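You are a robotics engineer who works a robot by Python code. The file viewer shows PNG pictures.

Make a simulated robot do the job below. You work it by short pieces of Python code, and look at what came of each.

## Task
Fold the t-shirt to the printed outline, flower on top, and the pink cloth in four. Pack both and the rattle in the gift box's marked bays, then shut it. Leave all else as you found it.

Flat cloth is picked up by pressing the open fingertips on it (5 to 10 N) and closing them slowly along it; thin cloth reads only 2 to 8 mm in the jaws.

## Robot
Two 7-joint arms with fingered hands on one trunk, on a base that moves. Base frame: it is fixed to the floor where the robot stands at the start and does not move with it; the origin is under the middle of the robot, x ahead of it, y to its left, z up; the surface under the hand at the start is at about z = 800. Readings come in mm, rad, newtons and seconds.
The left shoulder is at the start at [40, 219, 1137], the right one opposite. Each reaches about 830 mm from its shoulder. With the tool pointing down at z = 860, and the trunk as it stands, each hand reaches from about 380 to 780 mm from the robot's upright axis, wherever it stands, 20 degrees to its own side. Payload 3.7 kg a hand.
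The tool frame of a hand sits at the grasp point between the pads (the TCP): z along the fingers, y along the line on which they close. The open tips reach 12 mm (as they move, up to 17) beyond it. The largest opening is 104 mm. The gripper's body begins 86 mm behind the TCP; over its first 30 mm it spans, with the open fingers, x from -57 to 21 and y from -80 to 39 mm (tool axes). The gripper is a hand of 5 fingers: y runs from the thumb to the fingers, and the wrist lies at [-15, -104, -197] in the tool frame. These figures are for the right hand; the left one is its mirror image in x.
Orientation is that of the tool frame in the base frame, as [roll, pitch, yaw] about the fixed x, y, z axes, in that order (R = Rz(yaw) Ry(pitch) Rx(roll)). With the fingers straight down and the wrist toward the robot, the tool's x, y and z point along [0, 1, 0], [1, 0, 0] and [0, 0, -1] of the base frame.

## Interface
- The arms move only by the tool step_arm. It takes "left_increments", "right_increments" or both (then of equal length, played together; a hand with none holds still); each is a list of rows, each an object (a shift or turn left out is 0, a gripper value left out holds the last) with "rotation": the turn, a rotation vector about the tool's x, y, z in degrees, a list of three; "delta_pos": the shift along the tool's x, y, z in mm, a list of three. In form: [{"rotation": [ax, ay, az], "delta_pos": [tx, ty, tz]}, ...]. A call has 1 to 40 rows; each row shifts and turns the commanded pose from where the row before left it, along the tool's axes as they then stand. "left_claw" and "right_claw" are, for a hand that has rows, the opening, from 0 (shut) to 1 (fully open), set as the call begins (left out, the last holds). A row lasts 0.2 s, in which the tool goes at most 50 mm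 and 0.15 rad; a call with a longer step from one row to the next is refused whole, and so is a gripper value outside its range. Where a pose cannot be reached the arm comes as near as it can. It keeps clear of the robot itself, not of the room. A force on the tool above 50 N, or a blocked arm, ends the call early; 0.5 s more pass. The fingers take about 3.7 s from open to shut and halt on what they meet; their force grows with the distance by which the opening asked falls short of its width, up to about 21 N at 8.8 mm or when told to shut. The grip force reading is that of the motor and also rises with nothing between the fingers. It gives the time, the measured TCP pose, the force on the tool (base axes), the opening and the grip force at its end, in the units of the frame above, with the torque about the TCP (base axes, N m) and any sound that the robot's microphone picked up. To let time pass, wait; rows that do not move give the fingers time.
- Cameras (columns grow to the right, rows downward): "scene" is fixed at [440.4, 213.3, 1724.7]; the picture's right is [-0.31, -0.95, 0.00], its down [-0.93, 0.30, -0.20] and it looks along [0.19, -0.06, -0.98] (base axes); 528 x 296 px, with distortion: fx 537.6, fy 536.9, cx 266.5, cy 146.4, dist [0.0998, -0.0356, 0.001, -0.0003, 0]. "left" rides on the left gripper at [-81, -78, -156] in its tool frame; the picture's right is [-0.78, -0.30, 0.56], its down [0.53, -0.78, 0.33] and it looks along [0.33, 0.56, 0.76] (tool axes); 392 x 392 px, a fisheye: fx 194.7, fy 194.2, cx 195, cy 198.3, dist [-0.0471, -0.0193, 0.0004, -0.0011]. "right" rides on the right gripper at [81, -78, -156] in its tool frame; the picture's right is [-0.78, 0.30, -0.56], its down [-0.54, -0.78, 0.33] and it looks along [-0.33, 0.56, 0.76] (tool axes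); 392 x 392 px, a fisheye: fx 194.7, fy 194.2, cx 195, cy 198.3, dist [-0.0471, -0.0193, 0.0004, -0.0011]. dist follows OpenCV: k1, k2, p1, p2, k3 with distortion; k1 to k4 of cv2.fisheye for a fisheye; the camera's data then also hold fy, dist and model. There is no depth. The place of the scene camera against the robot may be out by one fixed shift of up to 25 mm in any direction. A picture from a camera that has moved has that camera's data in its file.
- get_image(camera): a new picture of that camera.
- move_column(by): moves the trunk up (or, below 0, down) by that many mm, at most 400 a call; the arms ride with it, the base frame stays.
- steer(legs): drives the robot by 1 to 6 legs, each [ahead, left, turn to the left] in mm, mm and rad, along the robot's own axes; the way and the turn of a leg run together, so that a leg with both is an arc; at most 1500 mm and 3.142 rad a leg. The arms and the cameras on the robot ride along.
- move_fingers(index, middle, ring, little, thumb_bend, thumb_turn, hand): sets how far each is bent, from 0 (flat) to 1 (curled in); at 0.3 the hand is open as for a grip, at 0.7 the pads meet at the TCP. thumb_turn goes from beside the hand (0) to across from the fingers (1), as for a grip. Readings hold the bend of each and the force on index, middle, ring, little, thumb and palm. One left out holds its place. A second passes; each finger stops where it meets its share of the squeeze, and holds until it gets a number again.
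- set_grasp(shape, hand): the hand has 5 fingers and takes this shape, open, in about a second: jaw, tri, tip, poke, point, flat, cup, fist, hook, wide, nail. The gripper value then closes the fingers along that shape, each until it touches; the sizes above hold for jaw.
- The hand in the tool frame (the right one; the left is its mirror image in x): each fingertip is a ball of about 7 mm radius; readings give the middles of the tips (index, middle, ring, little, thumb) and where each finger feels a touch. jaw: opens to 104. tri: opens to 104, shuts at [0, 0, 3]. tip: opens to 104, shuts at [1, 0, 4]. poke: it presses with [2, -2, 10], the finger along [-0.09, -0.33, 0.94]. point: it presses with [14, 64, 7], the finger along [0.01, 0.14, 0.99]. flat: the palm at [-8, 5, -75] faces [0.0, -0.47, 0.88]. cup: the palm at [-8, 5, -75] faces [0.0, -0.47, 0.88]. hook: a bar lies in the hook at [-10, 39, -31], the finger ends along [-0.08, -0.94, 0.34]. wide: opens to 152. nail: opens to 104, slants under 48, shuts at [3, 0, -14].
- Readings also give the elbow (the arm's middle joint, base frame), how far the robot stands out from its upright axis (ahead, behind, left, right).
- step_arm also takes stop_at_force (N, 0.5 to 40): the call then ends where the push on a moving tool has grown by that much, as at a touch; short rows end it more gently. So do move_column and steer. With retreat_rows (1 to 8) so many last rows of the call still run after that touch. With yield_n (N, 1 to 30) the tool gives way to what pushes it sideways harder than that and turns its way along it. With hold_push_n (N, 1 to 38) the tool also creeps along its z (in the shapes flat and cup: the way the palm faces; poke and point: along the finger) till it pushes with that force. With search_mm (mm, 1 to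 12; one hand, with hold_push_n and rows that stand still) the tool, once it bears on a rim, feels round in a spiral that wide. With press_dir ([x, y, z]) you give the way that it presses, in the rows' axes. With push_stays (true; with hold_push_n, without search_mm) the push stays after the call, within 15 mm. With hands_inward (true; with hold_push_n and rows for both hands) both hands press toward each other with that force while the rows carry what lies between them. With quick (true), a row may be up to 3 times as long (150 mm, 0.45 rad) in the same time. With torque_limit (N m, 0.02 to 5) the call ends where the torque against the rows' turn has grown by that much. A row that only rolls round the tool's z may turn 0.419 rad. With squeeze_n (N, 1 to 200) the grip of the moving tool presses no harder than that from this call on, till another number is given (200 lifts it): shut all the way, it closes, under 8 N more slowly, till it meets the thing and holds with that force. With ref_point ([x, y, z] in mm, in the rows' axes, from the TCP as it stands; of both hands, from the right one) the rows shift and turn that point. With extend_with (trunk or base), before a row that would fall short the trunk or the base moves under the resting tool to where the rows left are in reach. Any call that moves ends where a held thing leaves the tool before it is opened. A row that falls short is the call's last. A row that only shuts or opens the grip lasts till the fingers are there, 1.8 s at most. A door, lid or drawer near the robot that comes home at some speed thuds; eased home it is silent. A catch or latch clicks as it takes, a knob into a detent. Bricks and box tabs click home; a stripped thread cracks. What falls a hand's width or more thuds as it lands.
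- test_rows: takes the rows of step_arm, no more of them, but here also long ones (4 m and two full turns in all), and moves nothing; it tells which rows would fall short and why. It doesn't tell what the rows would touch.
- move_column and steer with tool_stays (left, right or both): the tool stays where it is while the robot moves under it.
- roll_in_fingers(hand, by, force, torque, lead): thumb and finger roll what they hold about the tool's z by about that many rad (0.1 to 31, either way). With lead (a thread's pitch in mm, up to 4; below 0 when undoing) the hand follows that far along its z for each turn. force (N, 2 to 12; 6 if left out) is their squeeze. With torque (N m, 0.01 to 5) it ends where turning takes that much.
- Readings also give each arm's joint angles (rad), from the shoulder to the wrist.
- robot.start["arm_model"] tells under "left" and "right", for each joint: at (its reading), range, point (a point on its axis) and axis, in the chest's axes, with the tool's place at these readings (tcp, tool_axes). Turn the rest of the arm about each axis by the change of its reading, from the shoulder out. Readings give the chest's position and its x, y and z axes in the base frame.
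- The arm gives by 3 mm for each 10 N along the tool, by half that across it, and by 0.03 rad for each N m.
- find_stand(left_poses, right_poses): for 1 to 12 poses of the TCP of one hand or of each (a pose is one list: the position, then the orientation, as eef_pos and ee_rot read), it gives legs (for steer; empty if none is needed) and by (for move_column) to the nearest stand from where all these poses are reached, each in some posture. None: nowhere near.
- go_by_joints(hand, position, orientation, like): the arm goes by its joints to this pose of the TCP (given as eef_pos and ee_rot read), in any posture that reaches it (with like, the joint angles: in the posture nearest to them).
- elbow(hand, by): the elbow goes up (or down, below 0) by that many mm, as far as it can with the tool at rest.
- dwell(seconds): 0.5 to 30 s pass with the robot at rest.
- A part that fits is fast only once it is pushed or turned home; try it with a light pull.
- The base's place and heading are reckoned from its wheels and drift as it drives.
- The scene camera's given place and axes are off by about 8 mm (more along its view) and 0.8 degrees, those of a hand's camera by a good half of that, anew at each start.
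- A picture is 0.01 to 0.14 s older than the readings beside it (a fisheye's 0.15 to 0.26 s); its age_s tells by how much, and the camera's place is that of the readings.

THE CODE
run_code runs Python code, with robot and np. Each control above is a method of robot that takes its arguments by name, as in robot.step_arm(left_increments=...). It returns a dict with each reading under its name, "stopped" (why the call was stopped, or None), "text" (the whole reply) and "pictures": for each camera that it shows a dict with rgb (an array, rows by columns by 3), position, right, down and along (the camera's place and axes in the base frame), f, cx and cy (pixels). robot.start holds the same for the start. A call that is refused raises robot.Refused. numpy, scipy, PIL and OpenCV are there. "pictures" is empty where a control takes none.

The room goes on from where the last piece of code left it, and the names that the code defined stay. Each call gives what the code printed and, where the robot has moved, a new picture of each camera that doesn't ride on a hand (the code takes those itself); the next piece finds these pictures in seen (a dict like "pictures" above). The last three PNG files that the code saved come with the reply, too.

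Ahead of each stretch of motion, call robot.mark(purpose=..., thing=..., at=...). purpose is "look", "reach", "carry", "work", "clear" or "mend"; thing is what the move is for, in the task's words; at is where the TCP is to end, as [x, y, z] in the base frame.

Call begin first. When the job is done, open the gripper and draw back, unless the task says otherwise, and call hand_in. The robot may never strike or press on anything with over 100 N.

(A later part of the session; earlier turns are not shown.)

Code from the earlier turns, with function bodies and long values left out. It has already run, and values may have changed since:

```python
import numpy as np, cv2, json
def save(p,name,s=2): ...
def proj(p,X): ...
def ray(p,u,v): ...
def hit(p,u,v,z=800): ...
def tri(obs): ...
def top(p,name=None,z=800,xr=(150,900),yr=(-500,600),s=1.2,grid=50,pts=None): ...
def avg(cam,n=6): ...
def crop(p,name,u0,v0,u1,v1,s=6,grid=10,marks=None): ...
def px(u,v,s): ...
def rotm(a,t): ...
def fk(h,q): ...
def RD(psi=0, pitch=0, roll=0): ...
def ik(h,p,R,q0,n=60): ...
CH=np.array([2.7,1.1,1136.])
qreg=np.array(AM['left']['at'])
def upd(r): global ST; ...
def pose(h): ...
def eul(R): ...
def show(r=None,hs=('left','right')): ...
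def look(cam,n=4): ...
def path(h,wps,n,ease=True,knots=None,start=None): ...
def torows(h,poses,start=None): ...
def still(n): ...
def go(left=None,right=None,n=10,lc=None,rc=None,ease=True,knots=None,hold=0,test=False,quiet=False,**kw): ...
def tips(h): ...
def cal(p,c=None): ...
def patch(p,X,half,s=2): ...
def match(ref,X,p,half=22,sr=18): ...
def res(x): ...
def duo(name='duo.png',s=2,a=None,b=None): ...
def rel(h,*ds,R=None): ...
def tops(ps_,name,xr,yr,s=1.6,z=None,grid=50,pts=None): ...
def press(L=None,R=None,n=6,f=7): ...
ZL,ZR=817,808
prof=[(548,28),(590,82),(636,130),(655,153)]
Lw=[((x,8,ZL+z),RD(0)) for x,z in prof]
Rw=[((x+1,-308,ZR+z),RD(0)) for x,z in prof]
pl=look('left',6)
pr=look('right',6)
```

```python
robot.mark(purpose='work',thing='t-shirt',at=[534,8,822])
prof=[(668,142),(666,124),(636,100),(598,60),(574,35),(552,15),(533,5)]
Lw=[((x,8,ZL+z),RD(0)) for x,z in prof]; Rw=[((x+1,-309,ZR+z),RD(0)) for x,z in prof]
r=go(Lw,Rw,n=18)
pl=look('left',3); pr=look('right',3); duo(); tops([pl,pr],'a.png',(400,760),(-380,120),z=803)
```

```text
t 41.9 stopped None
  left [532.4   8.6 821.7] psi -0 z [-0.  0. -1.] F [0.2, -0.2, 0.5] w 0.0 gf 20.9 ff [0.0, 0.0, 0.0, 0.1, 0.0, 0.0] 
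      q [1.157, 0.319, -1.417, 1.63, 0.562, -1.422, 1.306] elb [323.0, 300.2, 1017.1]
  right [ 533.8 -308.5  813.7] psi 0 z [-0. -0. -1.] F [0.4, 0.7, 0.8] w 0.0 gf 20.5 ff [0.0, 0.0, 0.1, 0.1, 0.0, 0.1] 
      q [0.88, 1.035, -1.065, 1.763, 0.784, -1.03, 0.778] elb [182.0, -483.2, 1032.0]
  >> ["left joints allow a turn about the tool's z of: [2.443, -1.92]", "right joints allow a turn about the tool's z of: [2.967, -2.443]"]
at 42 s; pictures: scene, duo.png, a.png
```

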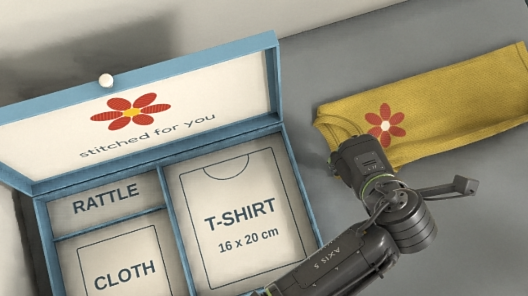

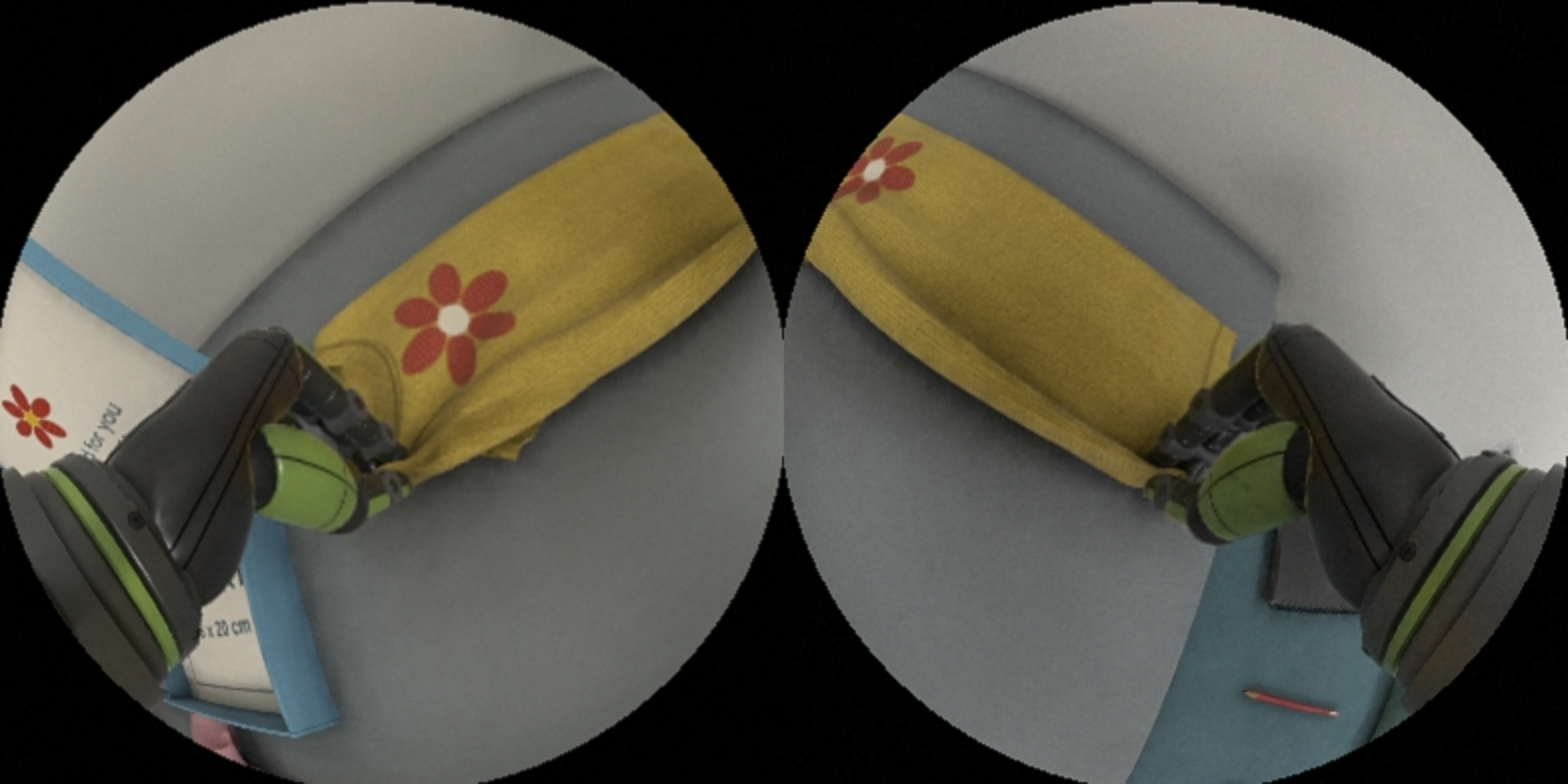

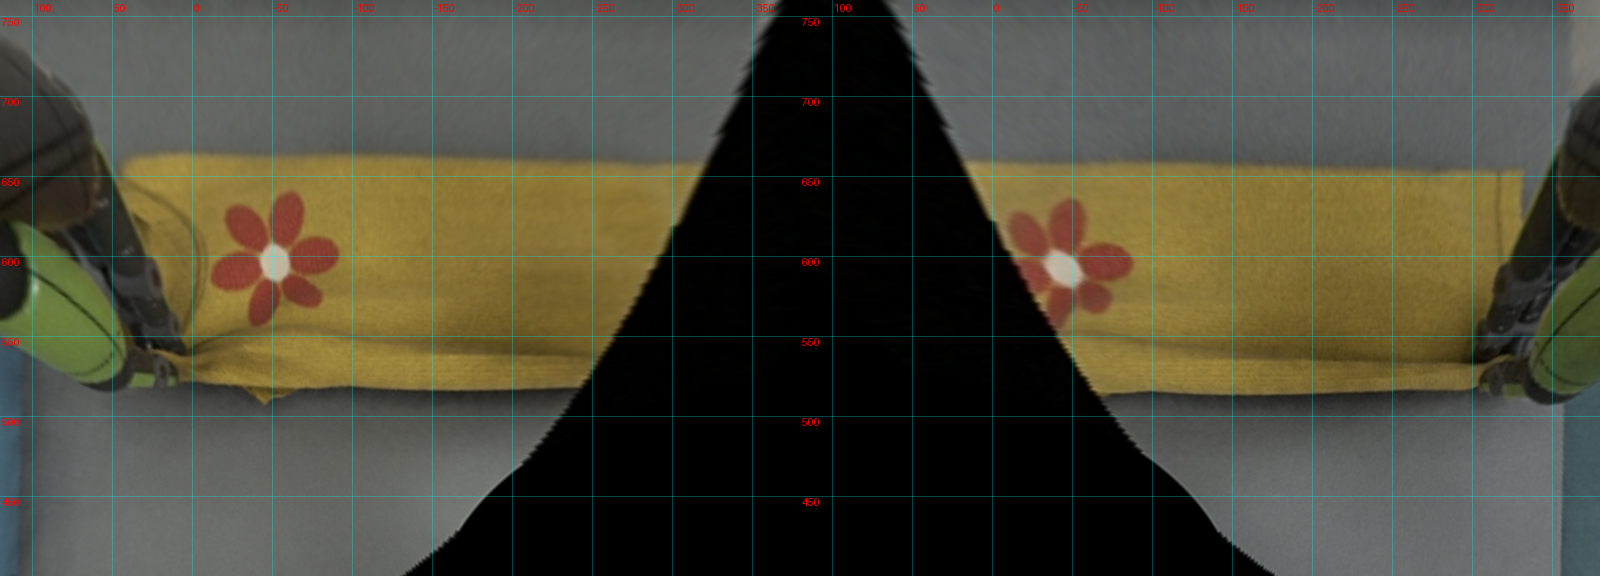

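```python
robot.mark(purpose='work',thing='t-shirt',at=[510,8,822])
r=go(rel('left',(-22,0,0)),rel('right',(-22,0,0)),n=4)
pl=look('left',3); pr=look('right',3); tops([pl,pr],'a.png',(400,760),(-380,120),z=803)
```

```text
t 43.2 stopped None
  left [510.5   8.9 822.1] psi -0 z [-0.  0. -1.] F [0.7, -0.3, 0.4] w 0.0 gf 20.8 ff [0.1, 0.0, 0.0, 0.0, 0.1, 0.1] 
      q [1.14, 0.339, -1.421, 1.719, 0.541, -1.477, 1.347] elb [319.0, 306.0, 1012.0]
  right [ 511.3 -308.4  813.1] psi 0 z [-0. -0. -1.] F [0.3, 0.8, 0.7] w 0.0 gf 21.3 ff [0.0, 0.0, 0.0, 0.0, 0.0, 0.1] 
      q [0.841, 1.091, -1.059, 1.85, 0.764, -1.031, 0.827] elb [167.1, -492.1, 1037.0]
  >> ["left joints allow a turn about the tool's z of: [2.618, -2.094]", "right joints allow a turn about the tool's z of: [2.443, -3.142]"]
at 43 s; pictures: scene, a.png
```

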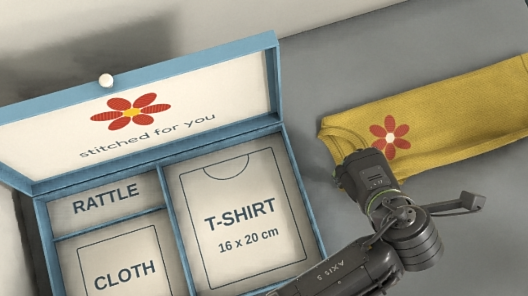

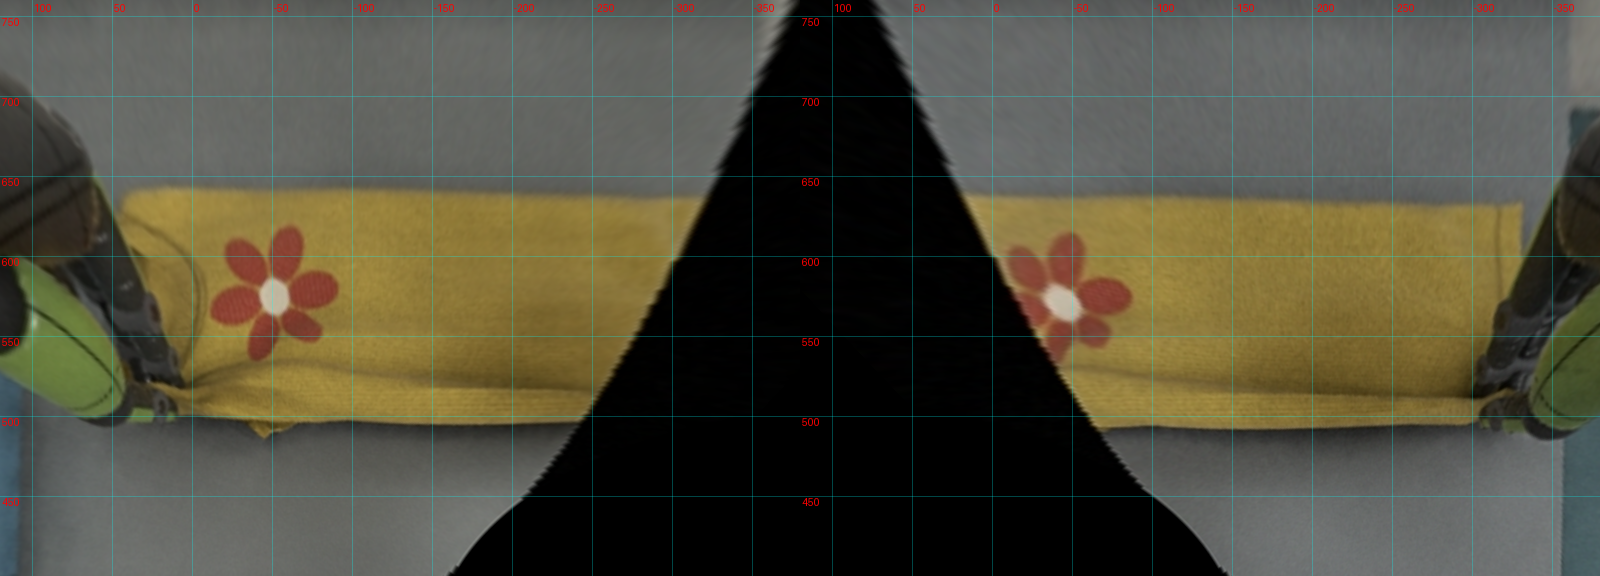

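```python
robot.mark(purpose='work',thing='t-shirt',at=[475,8,822])
r=go(rel('left',(-33,0,0)),rel('right',(-31,0,0)),n=4,quiet=True)
robot.mark(purpose='clear',thing='t-shirt',at=[460,0,900])
D=[(-4,0,4),(-15,0,9),(-20,0,18)]
r=go(rel('left',*D),rel('right',*D),n=6,lc=0.46,rc=0.46,ease=False,knots=[0,1,4,6],quiet=True)
robot.mark(purpose='reach',thing='t-shirt',at=[470,-140,820])
Lw=[((456,5,885),RD(0)),((460,-15,925),RD(-35))]; Rw=[((462,-305,877),RD(0)),((500,-285,917),RD(35))]
r=go(Lw,Rw,n=8)
pl=look('left',4); pr=look('right',4); ps=look('scene'); duo(); tops([pl,pr],'a.png',(380,700),(-380,120),z=805); tops([ps],'b.png',(380,700),(-380,120),z=805,s=2.5)
```

```text
>> ["left joints allow a turn about the tool's z of: [3.84, -1.92]", "right joints allow a turn about the tool's z of: [2.269, -3.491]"]
  >> ["left joints allow a turn about the tool's z of: [4.014, -1.745]", "right joints allow a turn about the tool's z of: [2.094, -3.665]"]
t 48.3 stopped None
  left [459.6 -14.9 925.4] psi -35 z [ 0.01  0.   -1.  ] F [0.0, 0.1, 0.2] w 47.6 gf 0.1 ff [0.1, 0.0, 0.0, 0.0, 0.0, 0.0] 
      q [1.286, 0.45, -1.292, 1.951, 0.904, -1.356, 0.826] elb [324.0, 339.9, 1060.1]
  right [ 500.1 -285.3  917.4] psi 35 z [ 0.  0. -1.] F [-0.2, 0.2, -0.1] w 46.2 gf 0.1 ff [0.0, 0.0, 0.0, 0.0, 0.0, 0.1] 
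      q [1.035, 1.154, -0.963, 1.827, 1.4, -1.08, -0.014] elb [169.0, -502.0, 1073.2]
  >> ["left joints allow a turn about the tool's z of: [3.316, -2.443]", "right joints allow a turn about the tool's z of: [2.967, -2.793]"]
at 48 s; pictures: scene, duo.png, a.png, b.png
```

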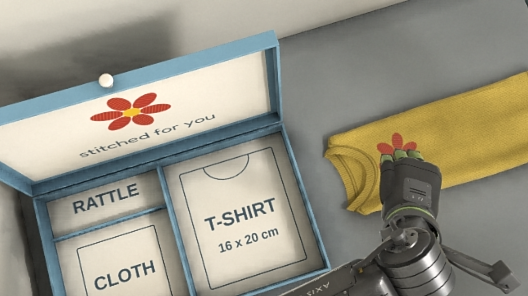

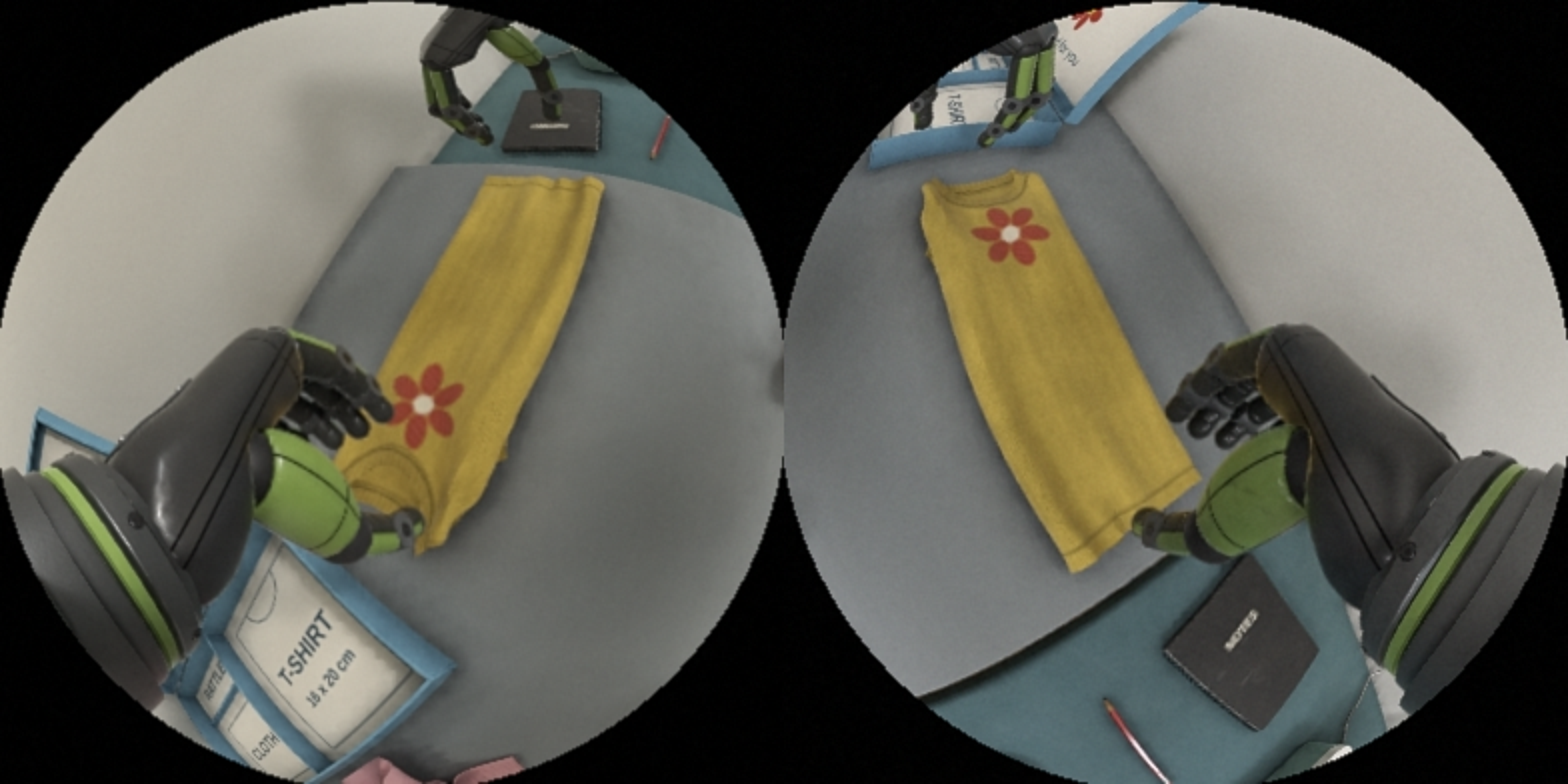

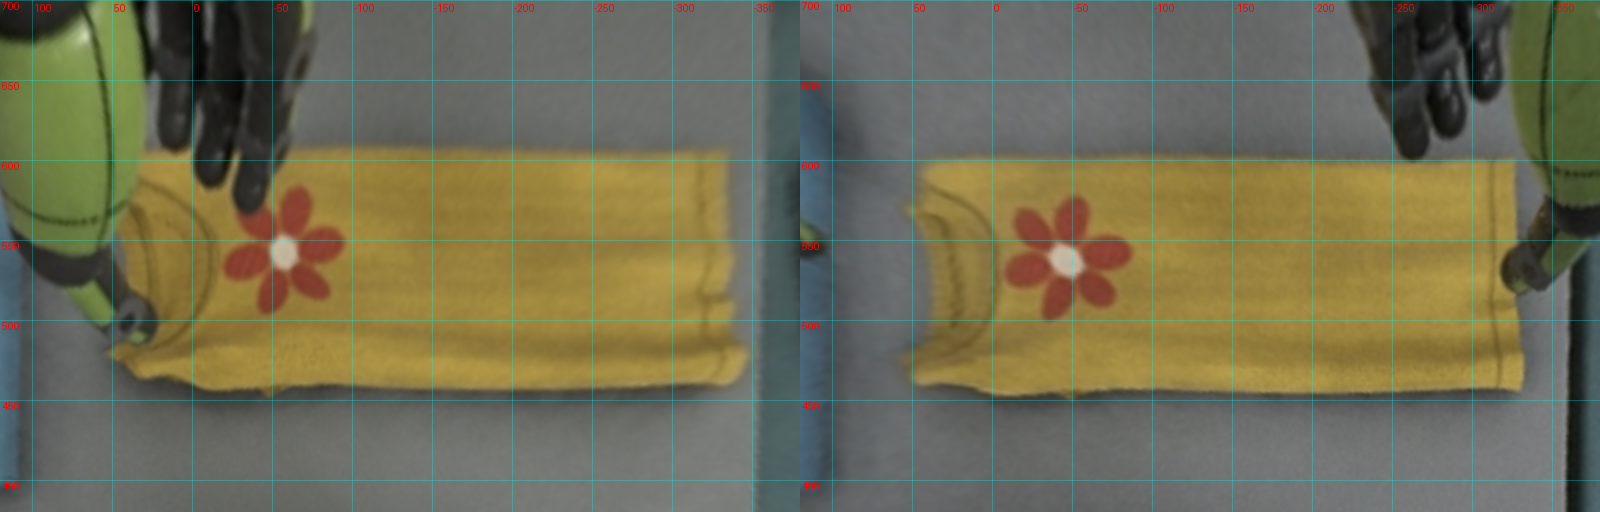

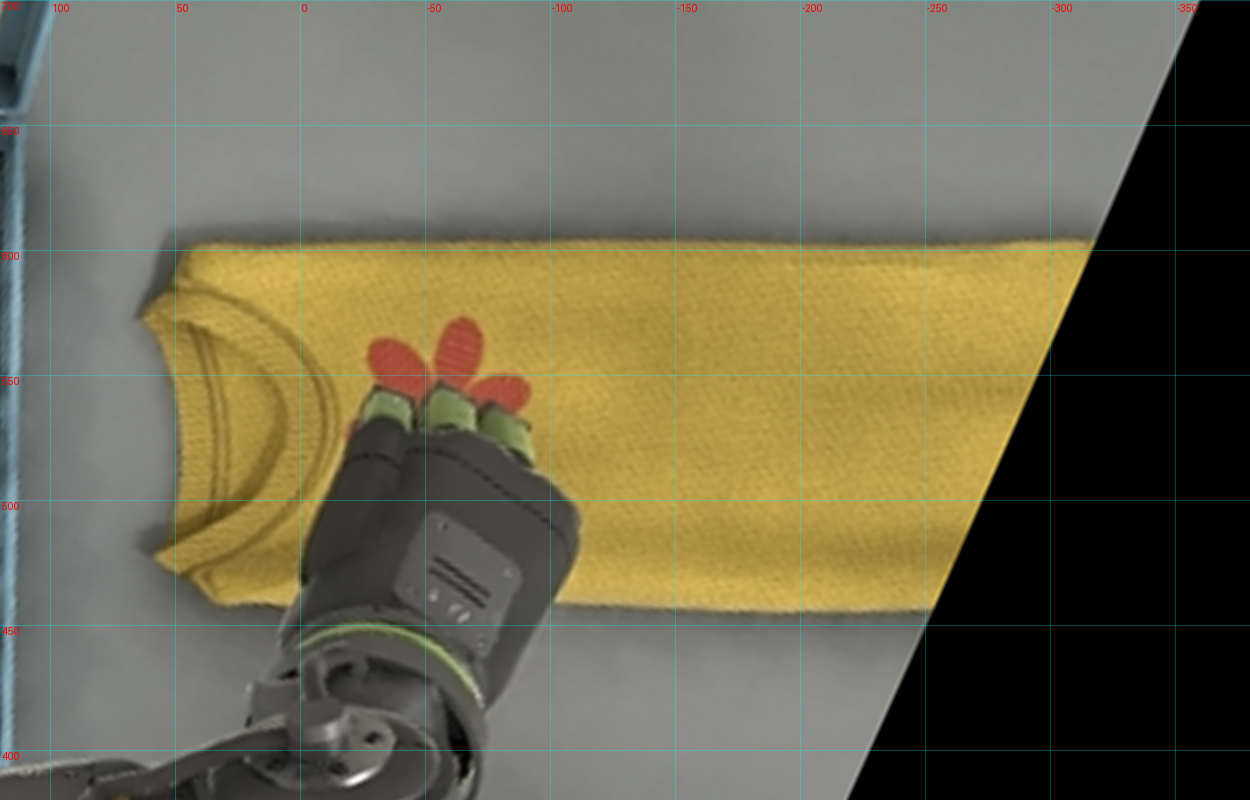

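```python
YM=-140
def pair(c,al,half=55,pitch=0):
    u=np.array([np.cos(np.radians(al)),-np.sin(np.radians(al)),0]); c=np.array(c,float)
    return (c-half*u+[0,0,ZL],RD(-90-al)),(c+half*u+[0,0,ZR],RD(90-al))
Lw=[((468,-95,900),RD(-75)),((473,YM,860),RD(-90)),((473,YM,828),RD(-90))]
Rw=[((565,-195,892),RD(75)),((582,YM,852),RD(90)),((582,YM,820),RD(90))]
seq=[pair((527,YM,190),0,56),pair((562,32,190),15,56),pair((520,-125,8),15,56)]
a={'left_increments':torows('left',Lw and [(np.array(p,float),R) for p,R in Lw]+[s[0] for s in seq]),'right_increments':torows('right',[(np.array(p,float),R) for p,R in Rw]+[s[1] for s in seq])}
print(robot.test_rows(**a)['text'])
```

```text
every row is in reach
left fingertips at the last pose, as now bent (base frame): [[452.0, -139.0, 821.0], [469.0, -143.0, 821.0], [484.0, -147.0, 825.0], [498.0, -154.0, 838.0], [474.0, -79.0, 822.0]]
right fingertips at the last pose, as now bent (base frame): [[576.0, -108.0, 812.0], [592.0, -112.0, 812.0], [609.0, -116.0, 816.0], [623.0, -118.0, 828.0], [565.0, -170.0, 813.0]]
at 48 s; pictures: scene
```

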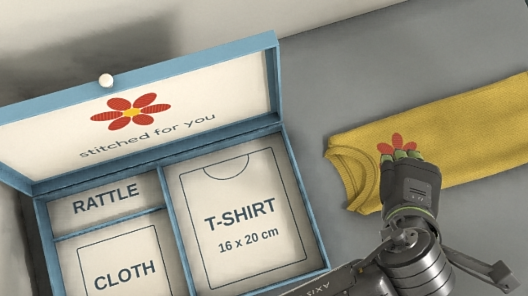

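```python
robot.mark(purpose='reach',thing='t-shirt',at=[473,YM,820])
Lw=[((468,-95,905),RD(-75)),((473,YM,865),RD(-90)),((473,YM,834),RD(-90))]
Rw=[((565,-195,897),RD(75)),((582,YM,857),RD(90)),((582,YM,826),RD(90))]
r=go(Lw,Rw,n=16)
pl=look('left',3); pr=look('right',3); duo()
```

```text
t 52.0 stopped None
  left [ 473.5 -139.6  833.7] psi -90 z [-0. -0. -1.] F [0.2, 0.1, 0.1] w 47.6 gf 0.2 ff [0.0, 0.0, 0.0, 0.0, 0.1, 0.1] 
      q [1.183, 0.059, -1.319, 1.218, 1.452, -1.068, -0.548] elb [336.0, 218.0, 1022.1]
  right [ 582.1 -139.8  825.8] psi 90 z [-0. -0. -1.] F [0.0, 0.2, 0.1] w 46.2 gf 0.0 ff [0.0, 0.1, 0.1, 0.0, 0.0, 0.1] 
      q [1.157, 0.424, -1.042, 0.909, 1.669, -1.368, -1.246] elb [314.9, -333.9, 1028.0]
  >> ["left joints allow a turn about the tool's z of: [0.873, -2.269]", "right joints allow a turn about the tool's z of: [1.745, -0.349]"]
at 52 s; pictures: scene, duo.png
```

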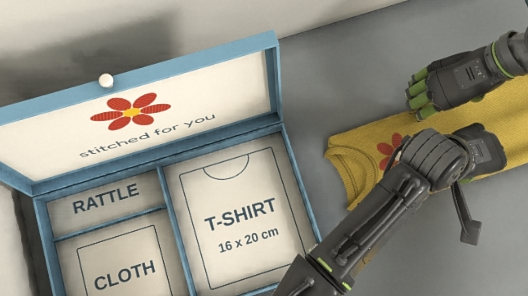

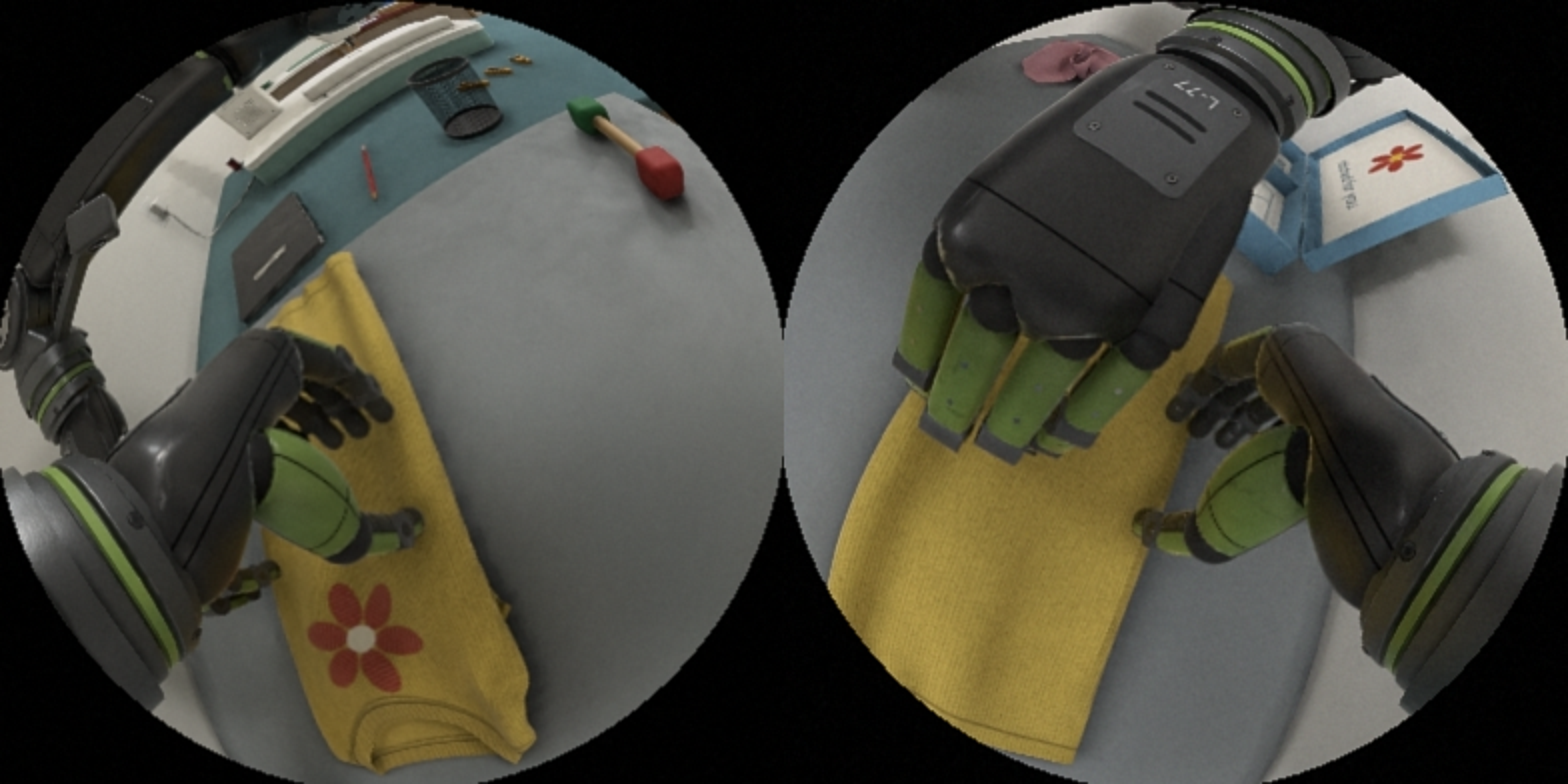

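```python
robot.mark(purpose='work',thing='t-shirt',at=[473,YM,818])
r=go(rel('left',(0,0,-10)),rel('right',(-2,0,-10)),n=2,hold=4,ease=False,hold_push_n=8)
r=go(rel('left',(0,-2,0)),rel('right',(0,2,0)),n=9,ease=False,hold=2,lc=0,rc=0,hold_push_n=8)
pl=look('left',3); pr=look('right',3); duo()
```

```text
t 53.4 stopped None
  left [ 473.1 -140.5  817.6] psi -90 z [-0.   -0.01 -1.  ] F [0.0, 0.8, 8.4] w 47.6 gf 0.0 ff [0.0, 0.0, 0.0, 0.0, 0.0, 0.1] 
      q [1.154, 0.051, -1.323, 1.189, 1.443, -1.044, -0.579] elb [331.9, 215.9, 1012.9]
  right [ 580.1 -139.8  807.4] psi 90 z [-0. -0. -1.] F [-0.4, -0.6, 7.8] w 47.9 gf 0.1 ff [0.0, 0.1, 0.0, 0.0, 0.0, 0.0] 
      q [1.129, 0.412, -1.04, 0.88, 1.658, -1.346, -1.281] elb [313.1, -330.0, 1019.1]
  >> ["left joints allow a turn about the tool's z of: [0.698, -2.094]", "right joints allow a turn about the tool's z of: [1.745, -0.349]"]
t 58.0 stopped None
  left [ 473.  -141.9  818.9] psi -90 z [-0.   -0.01 -1.  ] F [1.5, 0.9, 7.9] w 0.0 gf 21.4 ff [0.0, 0.1, 0.0, 0.0, 0.1, 0.0] 
      q [1.155, 0.044, -1.323, 1.185, 1.44, -1.045, -0.576] elb [333.0, 214.2, 1014.0]
  right [ 579.8 -138.2  808. ] psi 90 z [ 0. -0. -1.] F [-1.0, -1.5, 8.1] w 0.0 gf 20.7 ff [0.0, 0.0, 0.0, 0.1, 0.0, 0.0] 
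      q [1.127, 0.414, -1.038, 0.888, 1.658, -1.342, -1.276] elb [313.0, -331.0, 1018.9]
  >> ["left joints allow a turn about the tool's z of: [0.698, -2.094]", "right joints allow a turn about the tool's z of: [1.571, -0.349]"]
at 59 s; pictures: scene, duo.png
```

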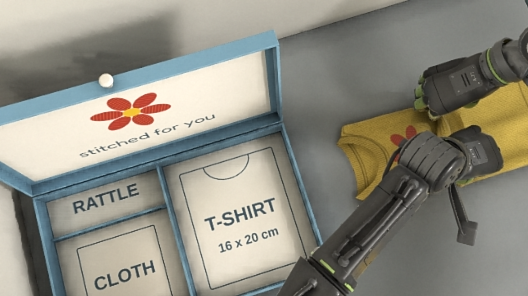

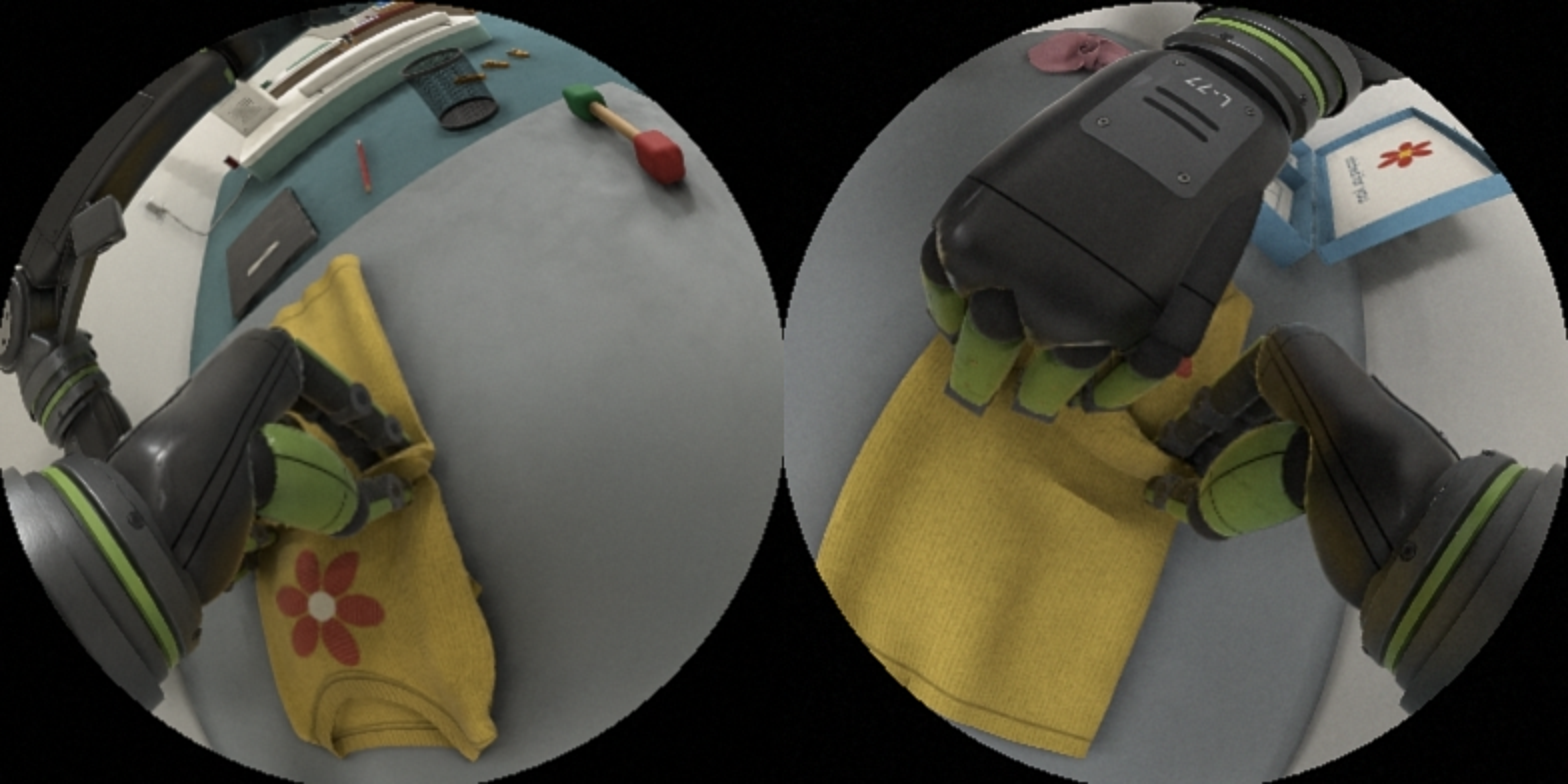

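```python
def chk(h,p,R,base=(0,0,0),q0=None,dz=0):
    Rb=rotm([0,0,1],base[2]); pc=Rb.T@(np.array(p,float)-[base[0],base[1],0])-CH-[0,0,dz]
    q,ep,er,mg,pts=ik(h,pc,Rb.T@R,qreg if q0 is None else q0)
    return f"err{ep:.0f}/{er:.0f} mg{mg:.2f} q{q.round(2)} elb{(Rb@(pts[3]+CH+[0,0,dz])+[base[0],base[1],0]).round(0)}"
for p in [(460,-130,815),(460,-180,815),(430,-180,815)]:
    for psi in (0,20,35): print(p,psi,chk('left',p,RD(psi)))
robot.mark(purpose='work',thing='t-shirt',at=[470,-60,1005])
def pair2(c,al,half):
    return pair(c,al,half)
seq=[pair((526.5,-138,25),0,54),pair((528,-110,100),3,55),pair((535,-60,190),8,55.5)]
r=go([s[0] for s in seq],[s[1] for s in seq],n=15)
pl=look('left',3); pr=look('right',3); duo()
```

```text
(460, -130, 815) 0 err0/0 mg0.33 q[ 1.17 -0.07 -1.55  1.49  0.53 -1.57  1.54] elb[ 331.  177. 1016.]
(460, -130, 815) 20 err0/0 mg0.21 q[ 1.23 -0.19 -1.61  1.34  0.63 -1.72  1.86] elb[ 330.  140. 1034.]
(460, -130, 815) 35 err0/0 mg0.12 q[ 1.26 -0.28 -1.64  1.19  0.73 -1.8   2.07] elb[ 324.  111. 1045.]
(460, -180, 815) 0 err0/0 mg0.17 q[ 1.17 -0.23 -1.54  1.29  0.52 -1.54  1.52] elb[ 320.  126. 1019.]
(460, -180, 815) 20 err0/0 mg0.04 q[ 1.2  -0.36 -1.58  1.1   0.58 -1.69  1.8 ] elb[ 310.   87. 1032.]
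(460, -180, 815) 35 err56/5 mg0.02 q[ 1.21 -0.38 -1.58  0.92  0.64 -1.77  1.97] elb[ 309.   82. 1037.]
(430, -180, 815) 0 err0/0 mg0.18 q[ 1.17 -0.23 -1.58  1.39  0.53 -1.6   1.6 ] elb[ 320.  128. 1018.]
(430, -180, 815) 20 err0/0 mg0.05 q[ 1.2  -0.35 -1.62  1.21  0.61 -1.75  1.89] elb[ 311.   91. 1032.]
(430, -180, 815) 35 err42/4 mg0.02 q[ 1.21 -0.38 -1.62  1.05  0.69 -1.83  2.07] elb[ 309.   82. 1036.]
t 62.1 stopped None
  left [ 480.3  -52.4 1003.1] psi -98 z [-0.    0.01 -1.  ] F [1.4, -0.7, 0.2] w 0.0 gf 21.3 ff [0.1, 0.0, 0.0, 0.0, 0.1, 0.1] 
      q [1.429, 0.234, -1.121, 1.349, 1.717, -1.426, -0.628] elb [351.1, 275.0, 1102.1]
  right [590.4 -67.3 993.6] psi 82 z [ 0.  0. -1.] F [-1.3, 0.9, -0.5] w 0.0 gf 20.6 ff [0.1, 0.1, 0.0, 0.0, 0.0, 0.0] 
      q [1.421, 0.337, -1.012, 1.021, 1.641, -1.468, -0.806] elb [343.0, -308.0, 1102.0]
  >> ["left joints allow a turn about the tool's z of: [1.047, -3.316]", "right joints allow a turn about the tool's z of: [1.745, -0.524]"]
at 63 s; pictures: scene, duo.png
```

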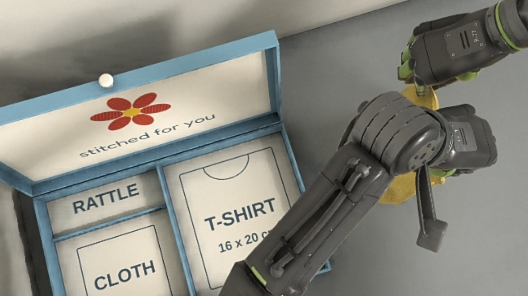

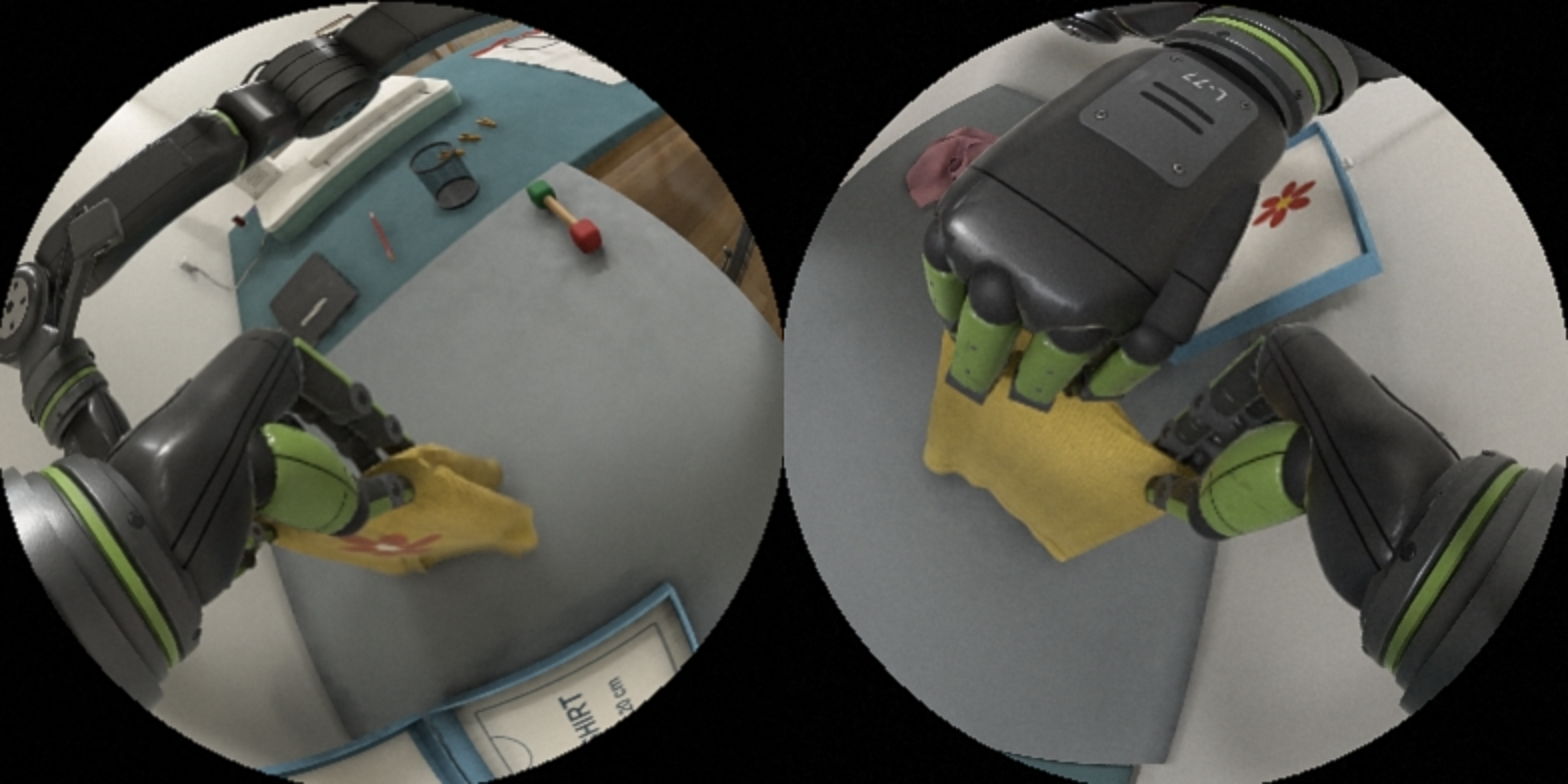

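```python
print(tri([(cal(pl),250,237),(cal(pr),76,235)]))
def atdist(p,u,v,c,d):
    r_=ray(p,u,v); o=p['position']-c; b=o@r_; t=-b+np.sqrt(b*b-(o@o-d*d)); return (p['position']+t*r_).round(0)
print('hem far',atdist(cal(pr),139.5,279.5,pose('right')[0],172))
print('hem near',atdist(cal(pl),250,237,pose('left')[0],172))
print('collar near',atdist(cal(pl),266,273,pose('left')[0],178))
print('collar far',atdist(cal(pl),200,286,pose('right')[0],178))
pl=look('left',6); pr=look('right',6)
crop(pl,'a.png',110,190,290,310,s=7); crop(pr,'b.png',50,160,230,300,s=7)
```

```text
(array([474.5664173 , -82.24052159, 787.41635071]), [array([ 0.1, -0.3]), array([ 0.3, -0. ])])
hem far [ 602. -119.  830.]
hem near [467. -68. 832.]
collar near [477.   3. 834.]
collar far [608. -47. 818.]
at 66 s; pictures: a.png, b.png
```

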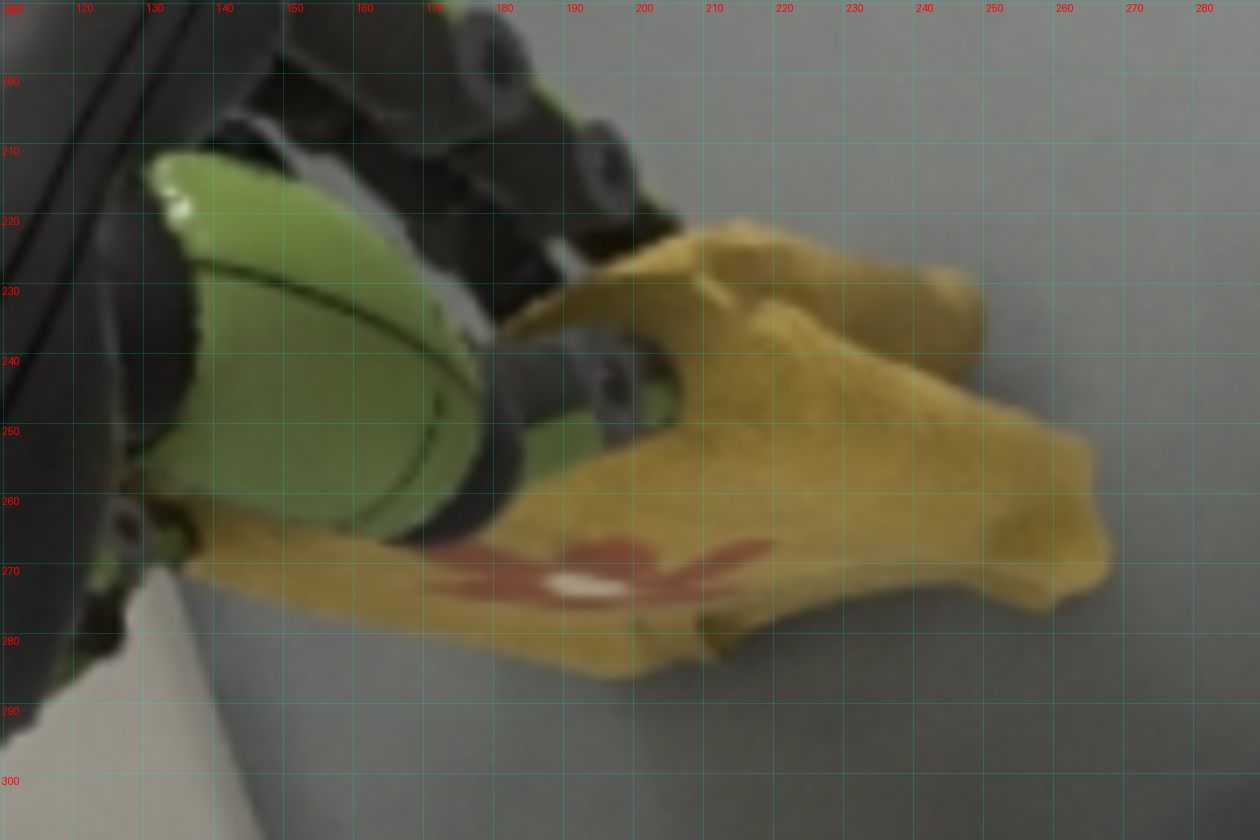

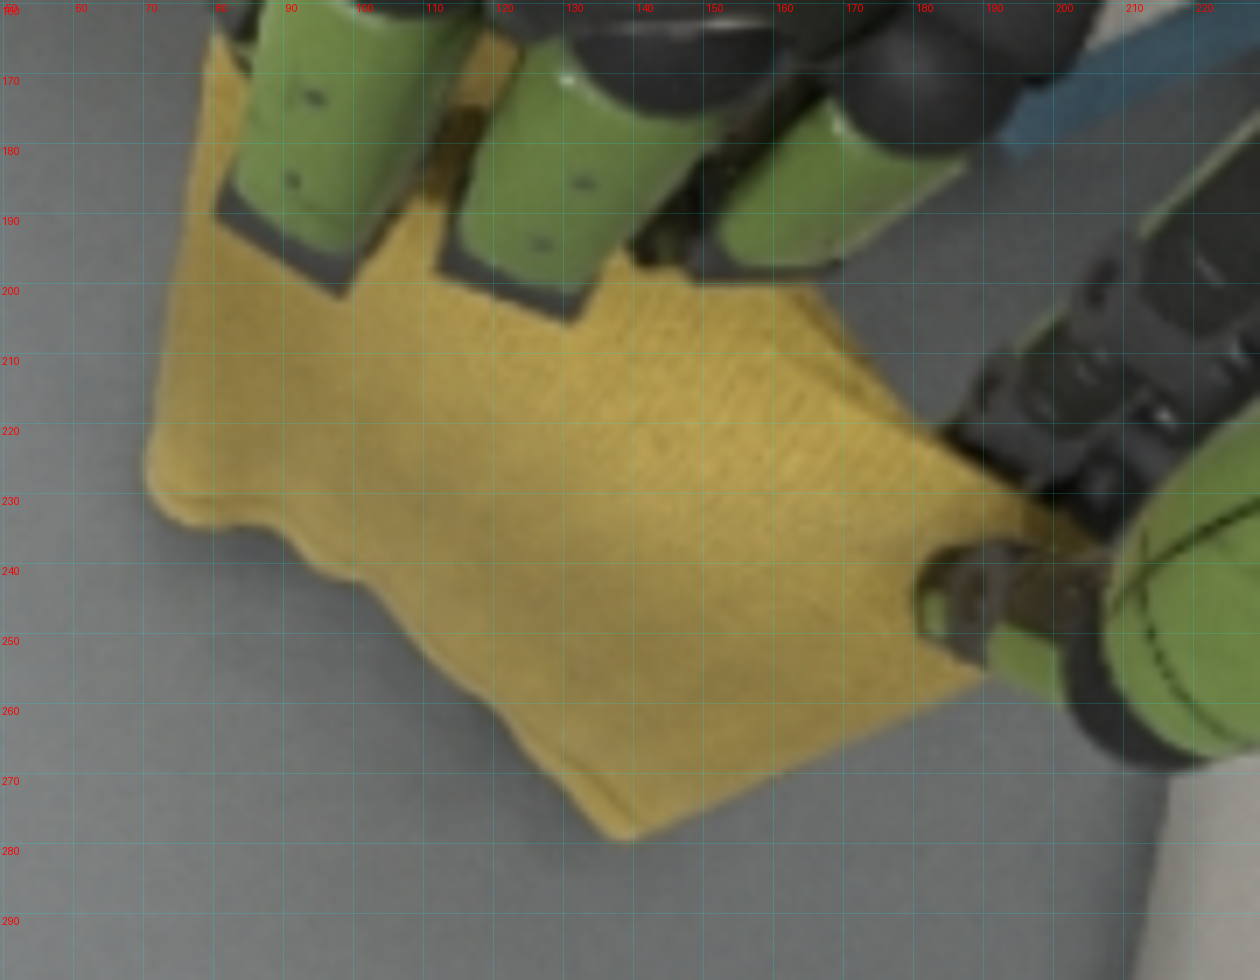

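```python
al=12; u=np.array([-np.sin(np.radians(al)),-np.cos(np.radians(al)),0]); c0=np.array([565,35,0.])
seq=[pair((550,-5,198),10,56),pair(c0+[0,0,190],al,56)]
a={'left_increments':torows('left',[s[0] for s in seq]),'right_increments':torows('right',[s[1] for s in seq])}
prof=[(8,172),(45,160),(95,135),(150,82),(200,35),(228,11)]
seq2=[pair(c0+u*s+[0,0,z],al,56) for s,z in prof]
t=go([s[0] for s in seq+seq2],[s[1] for s in seq+seq2],n=30,test=True)
if 'every row is in reach' in t['text']:
    robot.mark(purpose='work',thing='t-shirt',at=[float(a) for a in seq2[-1][0][0]])
    r=go([s[0] for s in seq],[s[1] for s in seq],n=8,quiet=True)
    r=go([s[0] for s in seq2],[s[1] for s in seq2],n=20)
    pl=look('left',3); pr=look('right',3); duo()
```

```text
TEST every row is in reach
left fingertips at the last pose, as now bent (base frame): [[453.0, -180.0, 823.0], [473.0, -184.0, 824.0], [490.0, -185.0, 826.0], [505.0, -188.0, 840.0], [465.0, -163.0, 824.0]]
right fingertips at the last pose, as now bent (base frame): [[566.0, -195.0, 815.0], [584.0, -199.0, 815.0], [598.0, -206.0, 818.0], [613.0, -208.0, 831.0], [568.0, -214.0, 816.0]]
  >> ["left joints allow a turn about the tool's z of: [0.873, -3.491]", "right joints allow a turn about the tool's z of: [1.745, -0.175]"]
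t 74.3 stopped None
  left [ 463.1 -177.6  828.7] psi -102 z [ 0.  0. -1.] F [2.6, -0.5, 0.9] w 0.0 gf 20.7 ff [0.1, 0.0, 0.0, 0.0, 0.0, 0.0] 
      q [1.269, -0.089, -1.445, 0.998, 1.696, -1.058, -0.838] elb [341.0, 170.8, 1046.1]
  right [ 572.4 -202.   819.2] psi 78 z [ 0.  0. -1.] F [-2.3, 1.9, 0.9] w 0.0 gf 21.5 ff [0.0, 0.0, 0.0, 0.0, 0.0, 0.0] 
      q [1.072, 0.618, -1.0, 1.093, 1.655, -1.272, -1.087] elb [280.9, -389.1, 1017.9]
  >> ["left joints allow a turn about the tool's z of: [0.349, -2.269]", "right joints allow a turn about the tool's z of: [1.745, -0.698]"]
at 75 s; pictures: scene, duo.png
```

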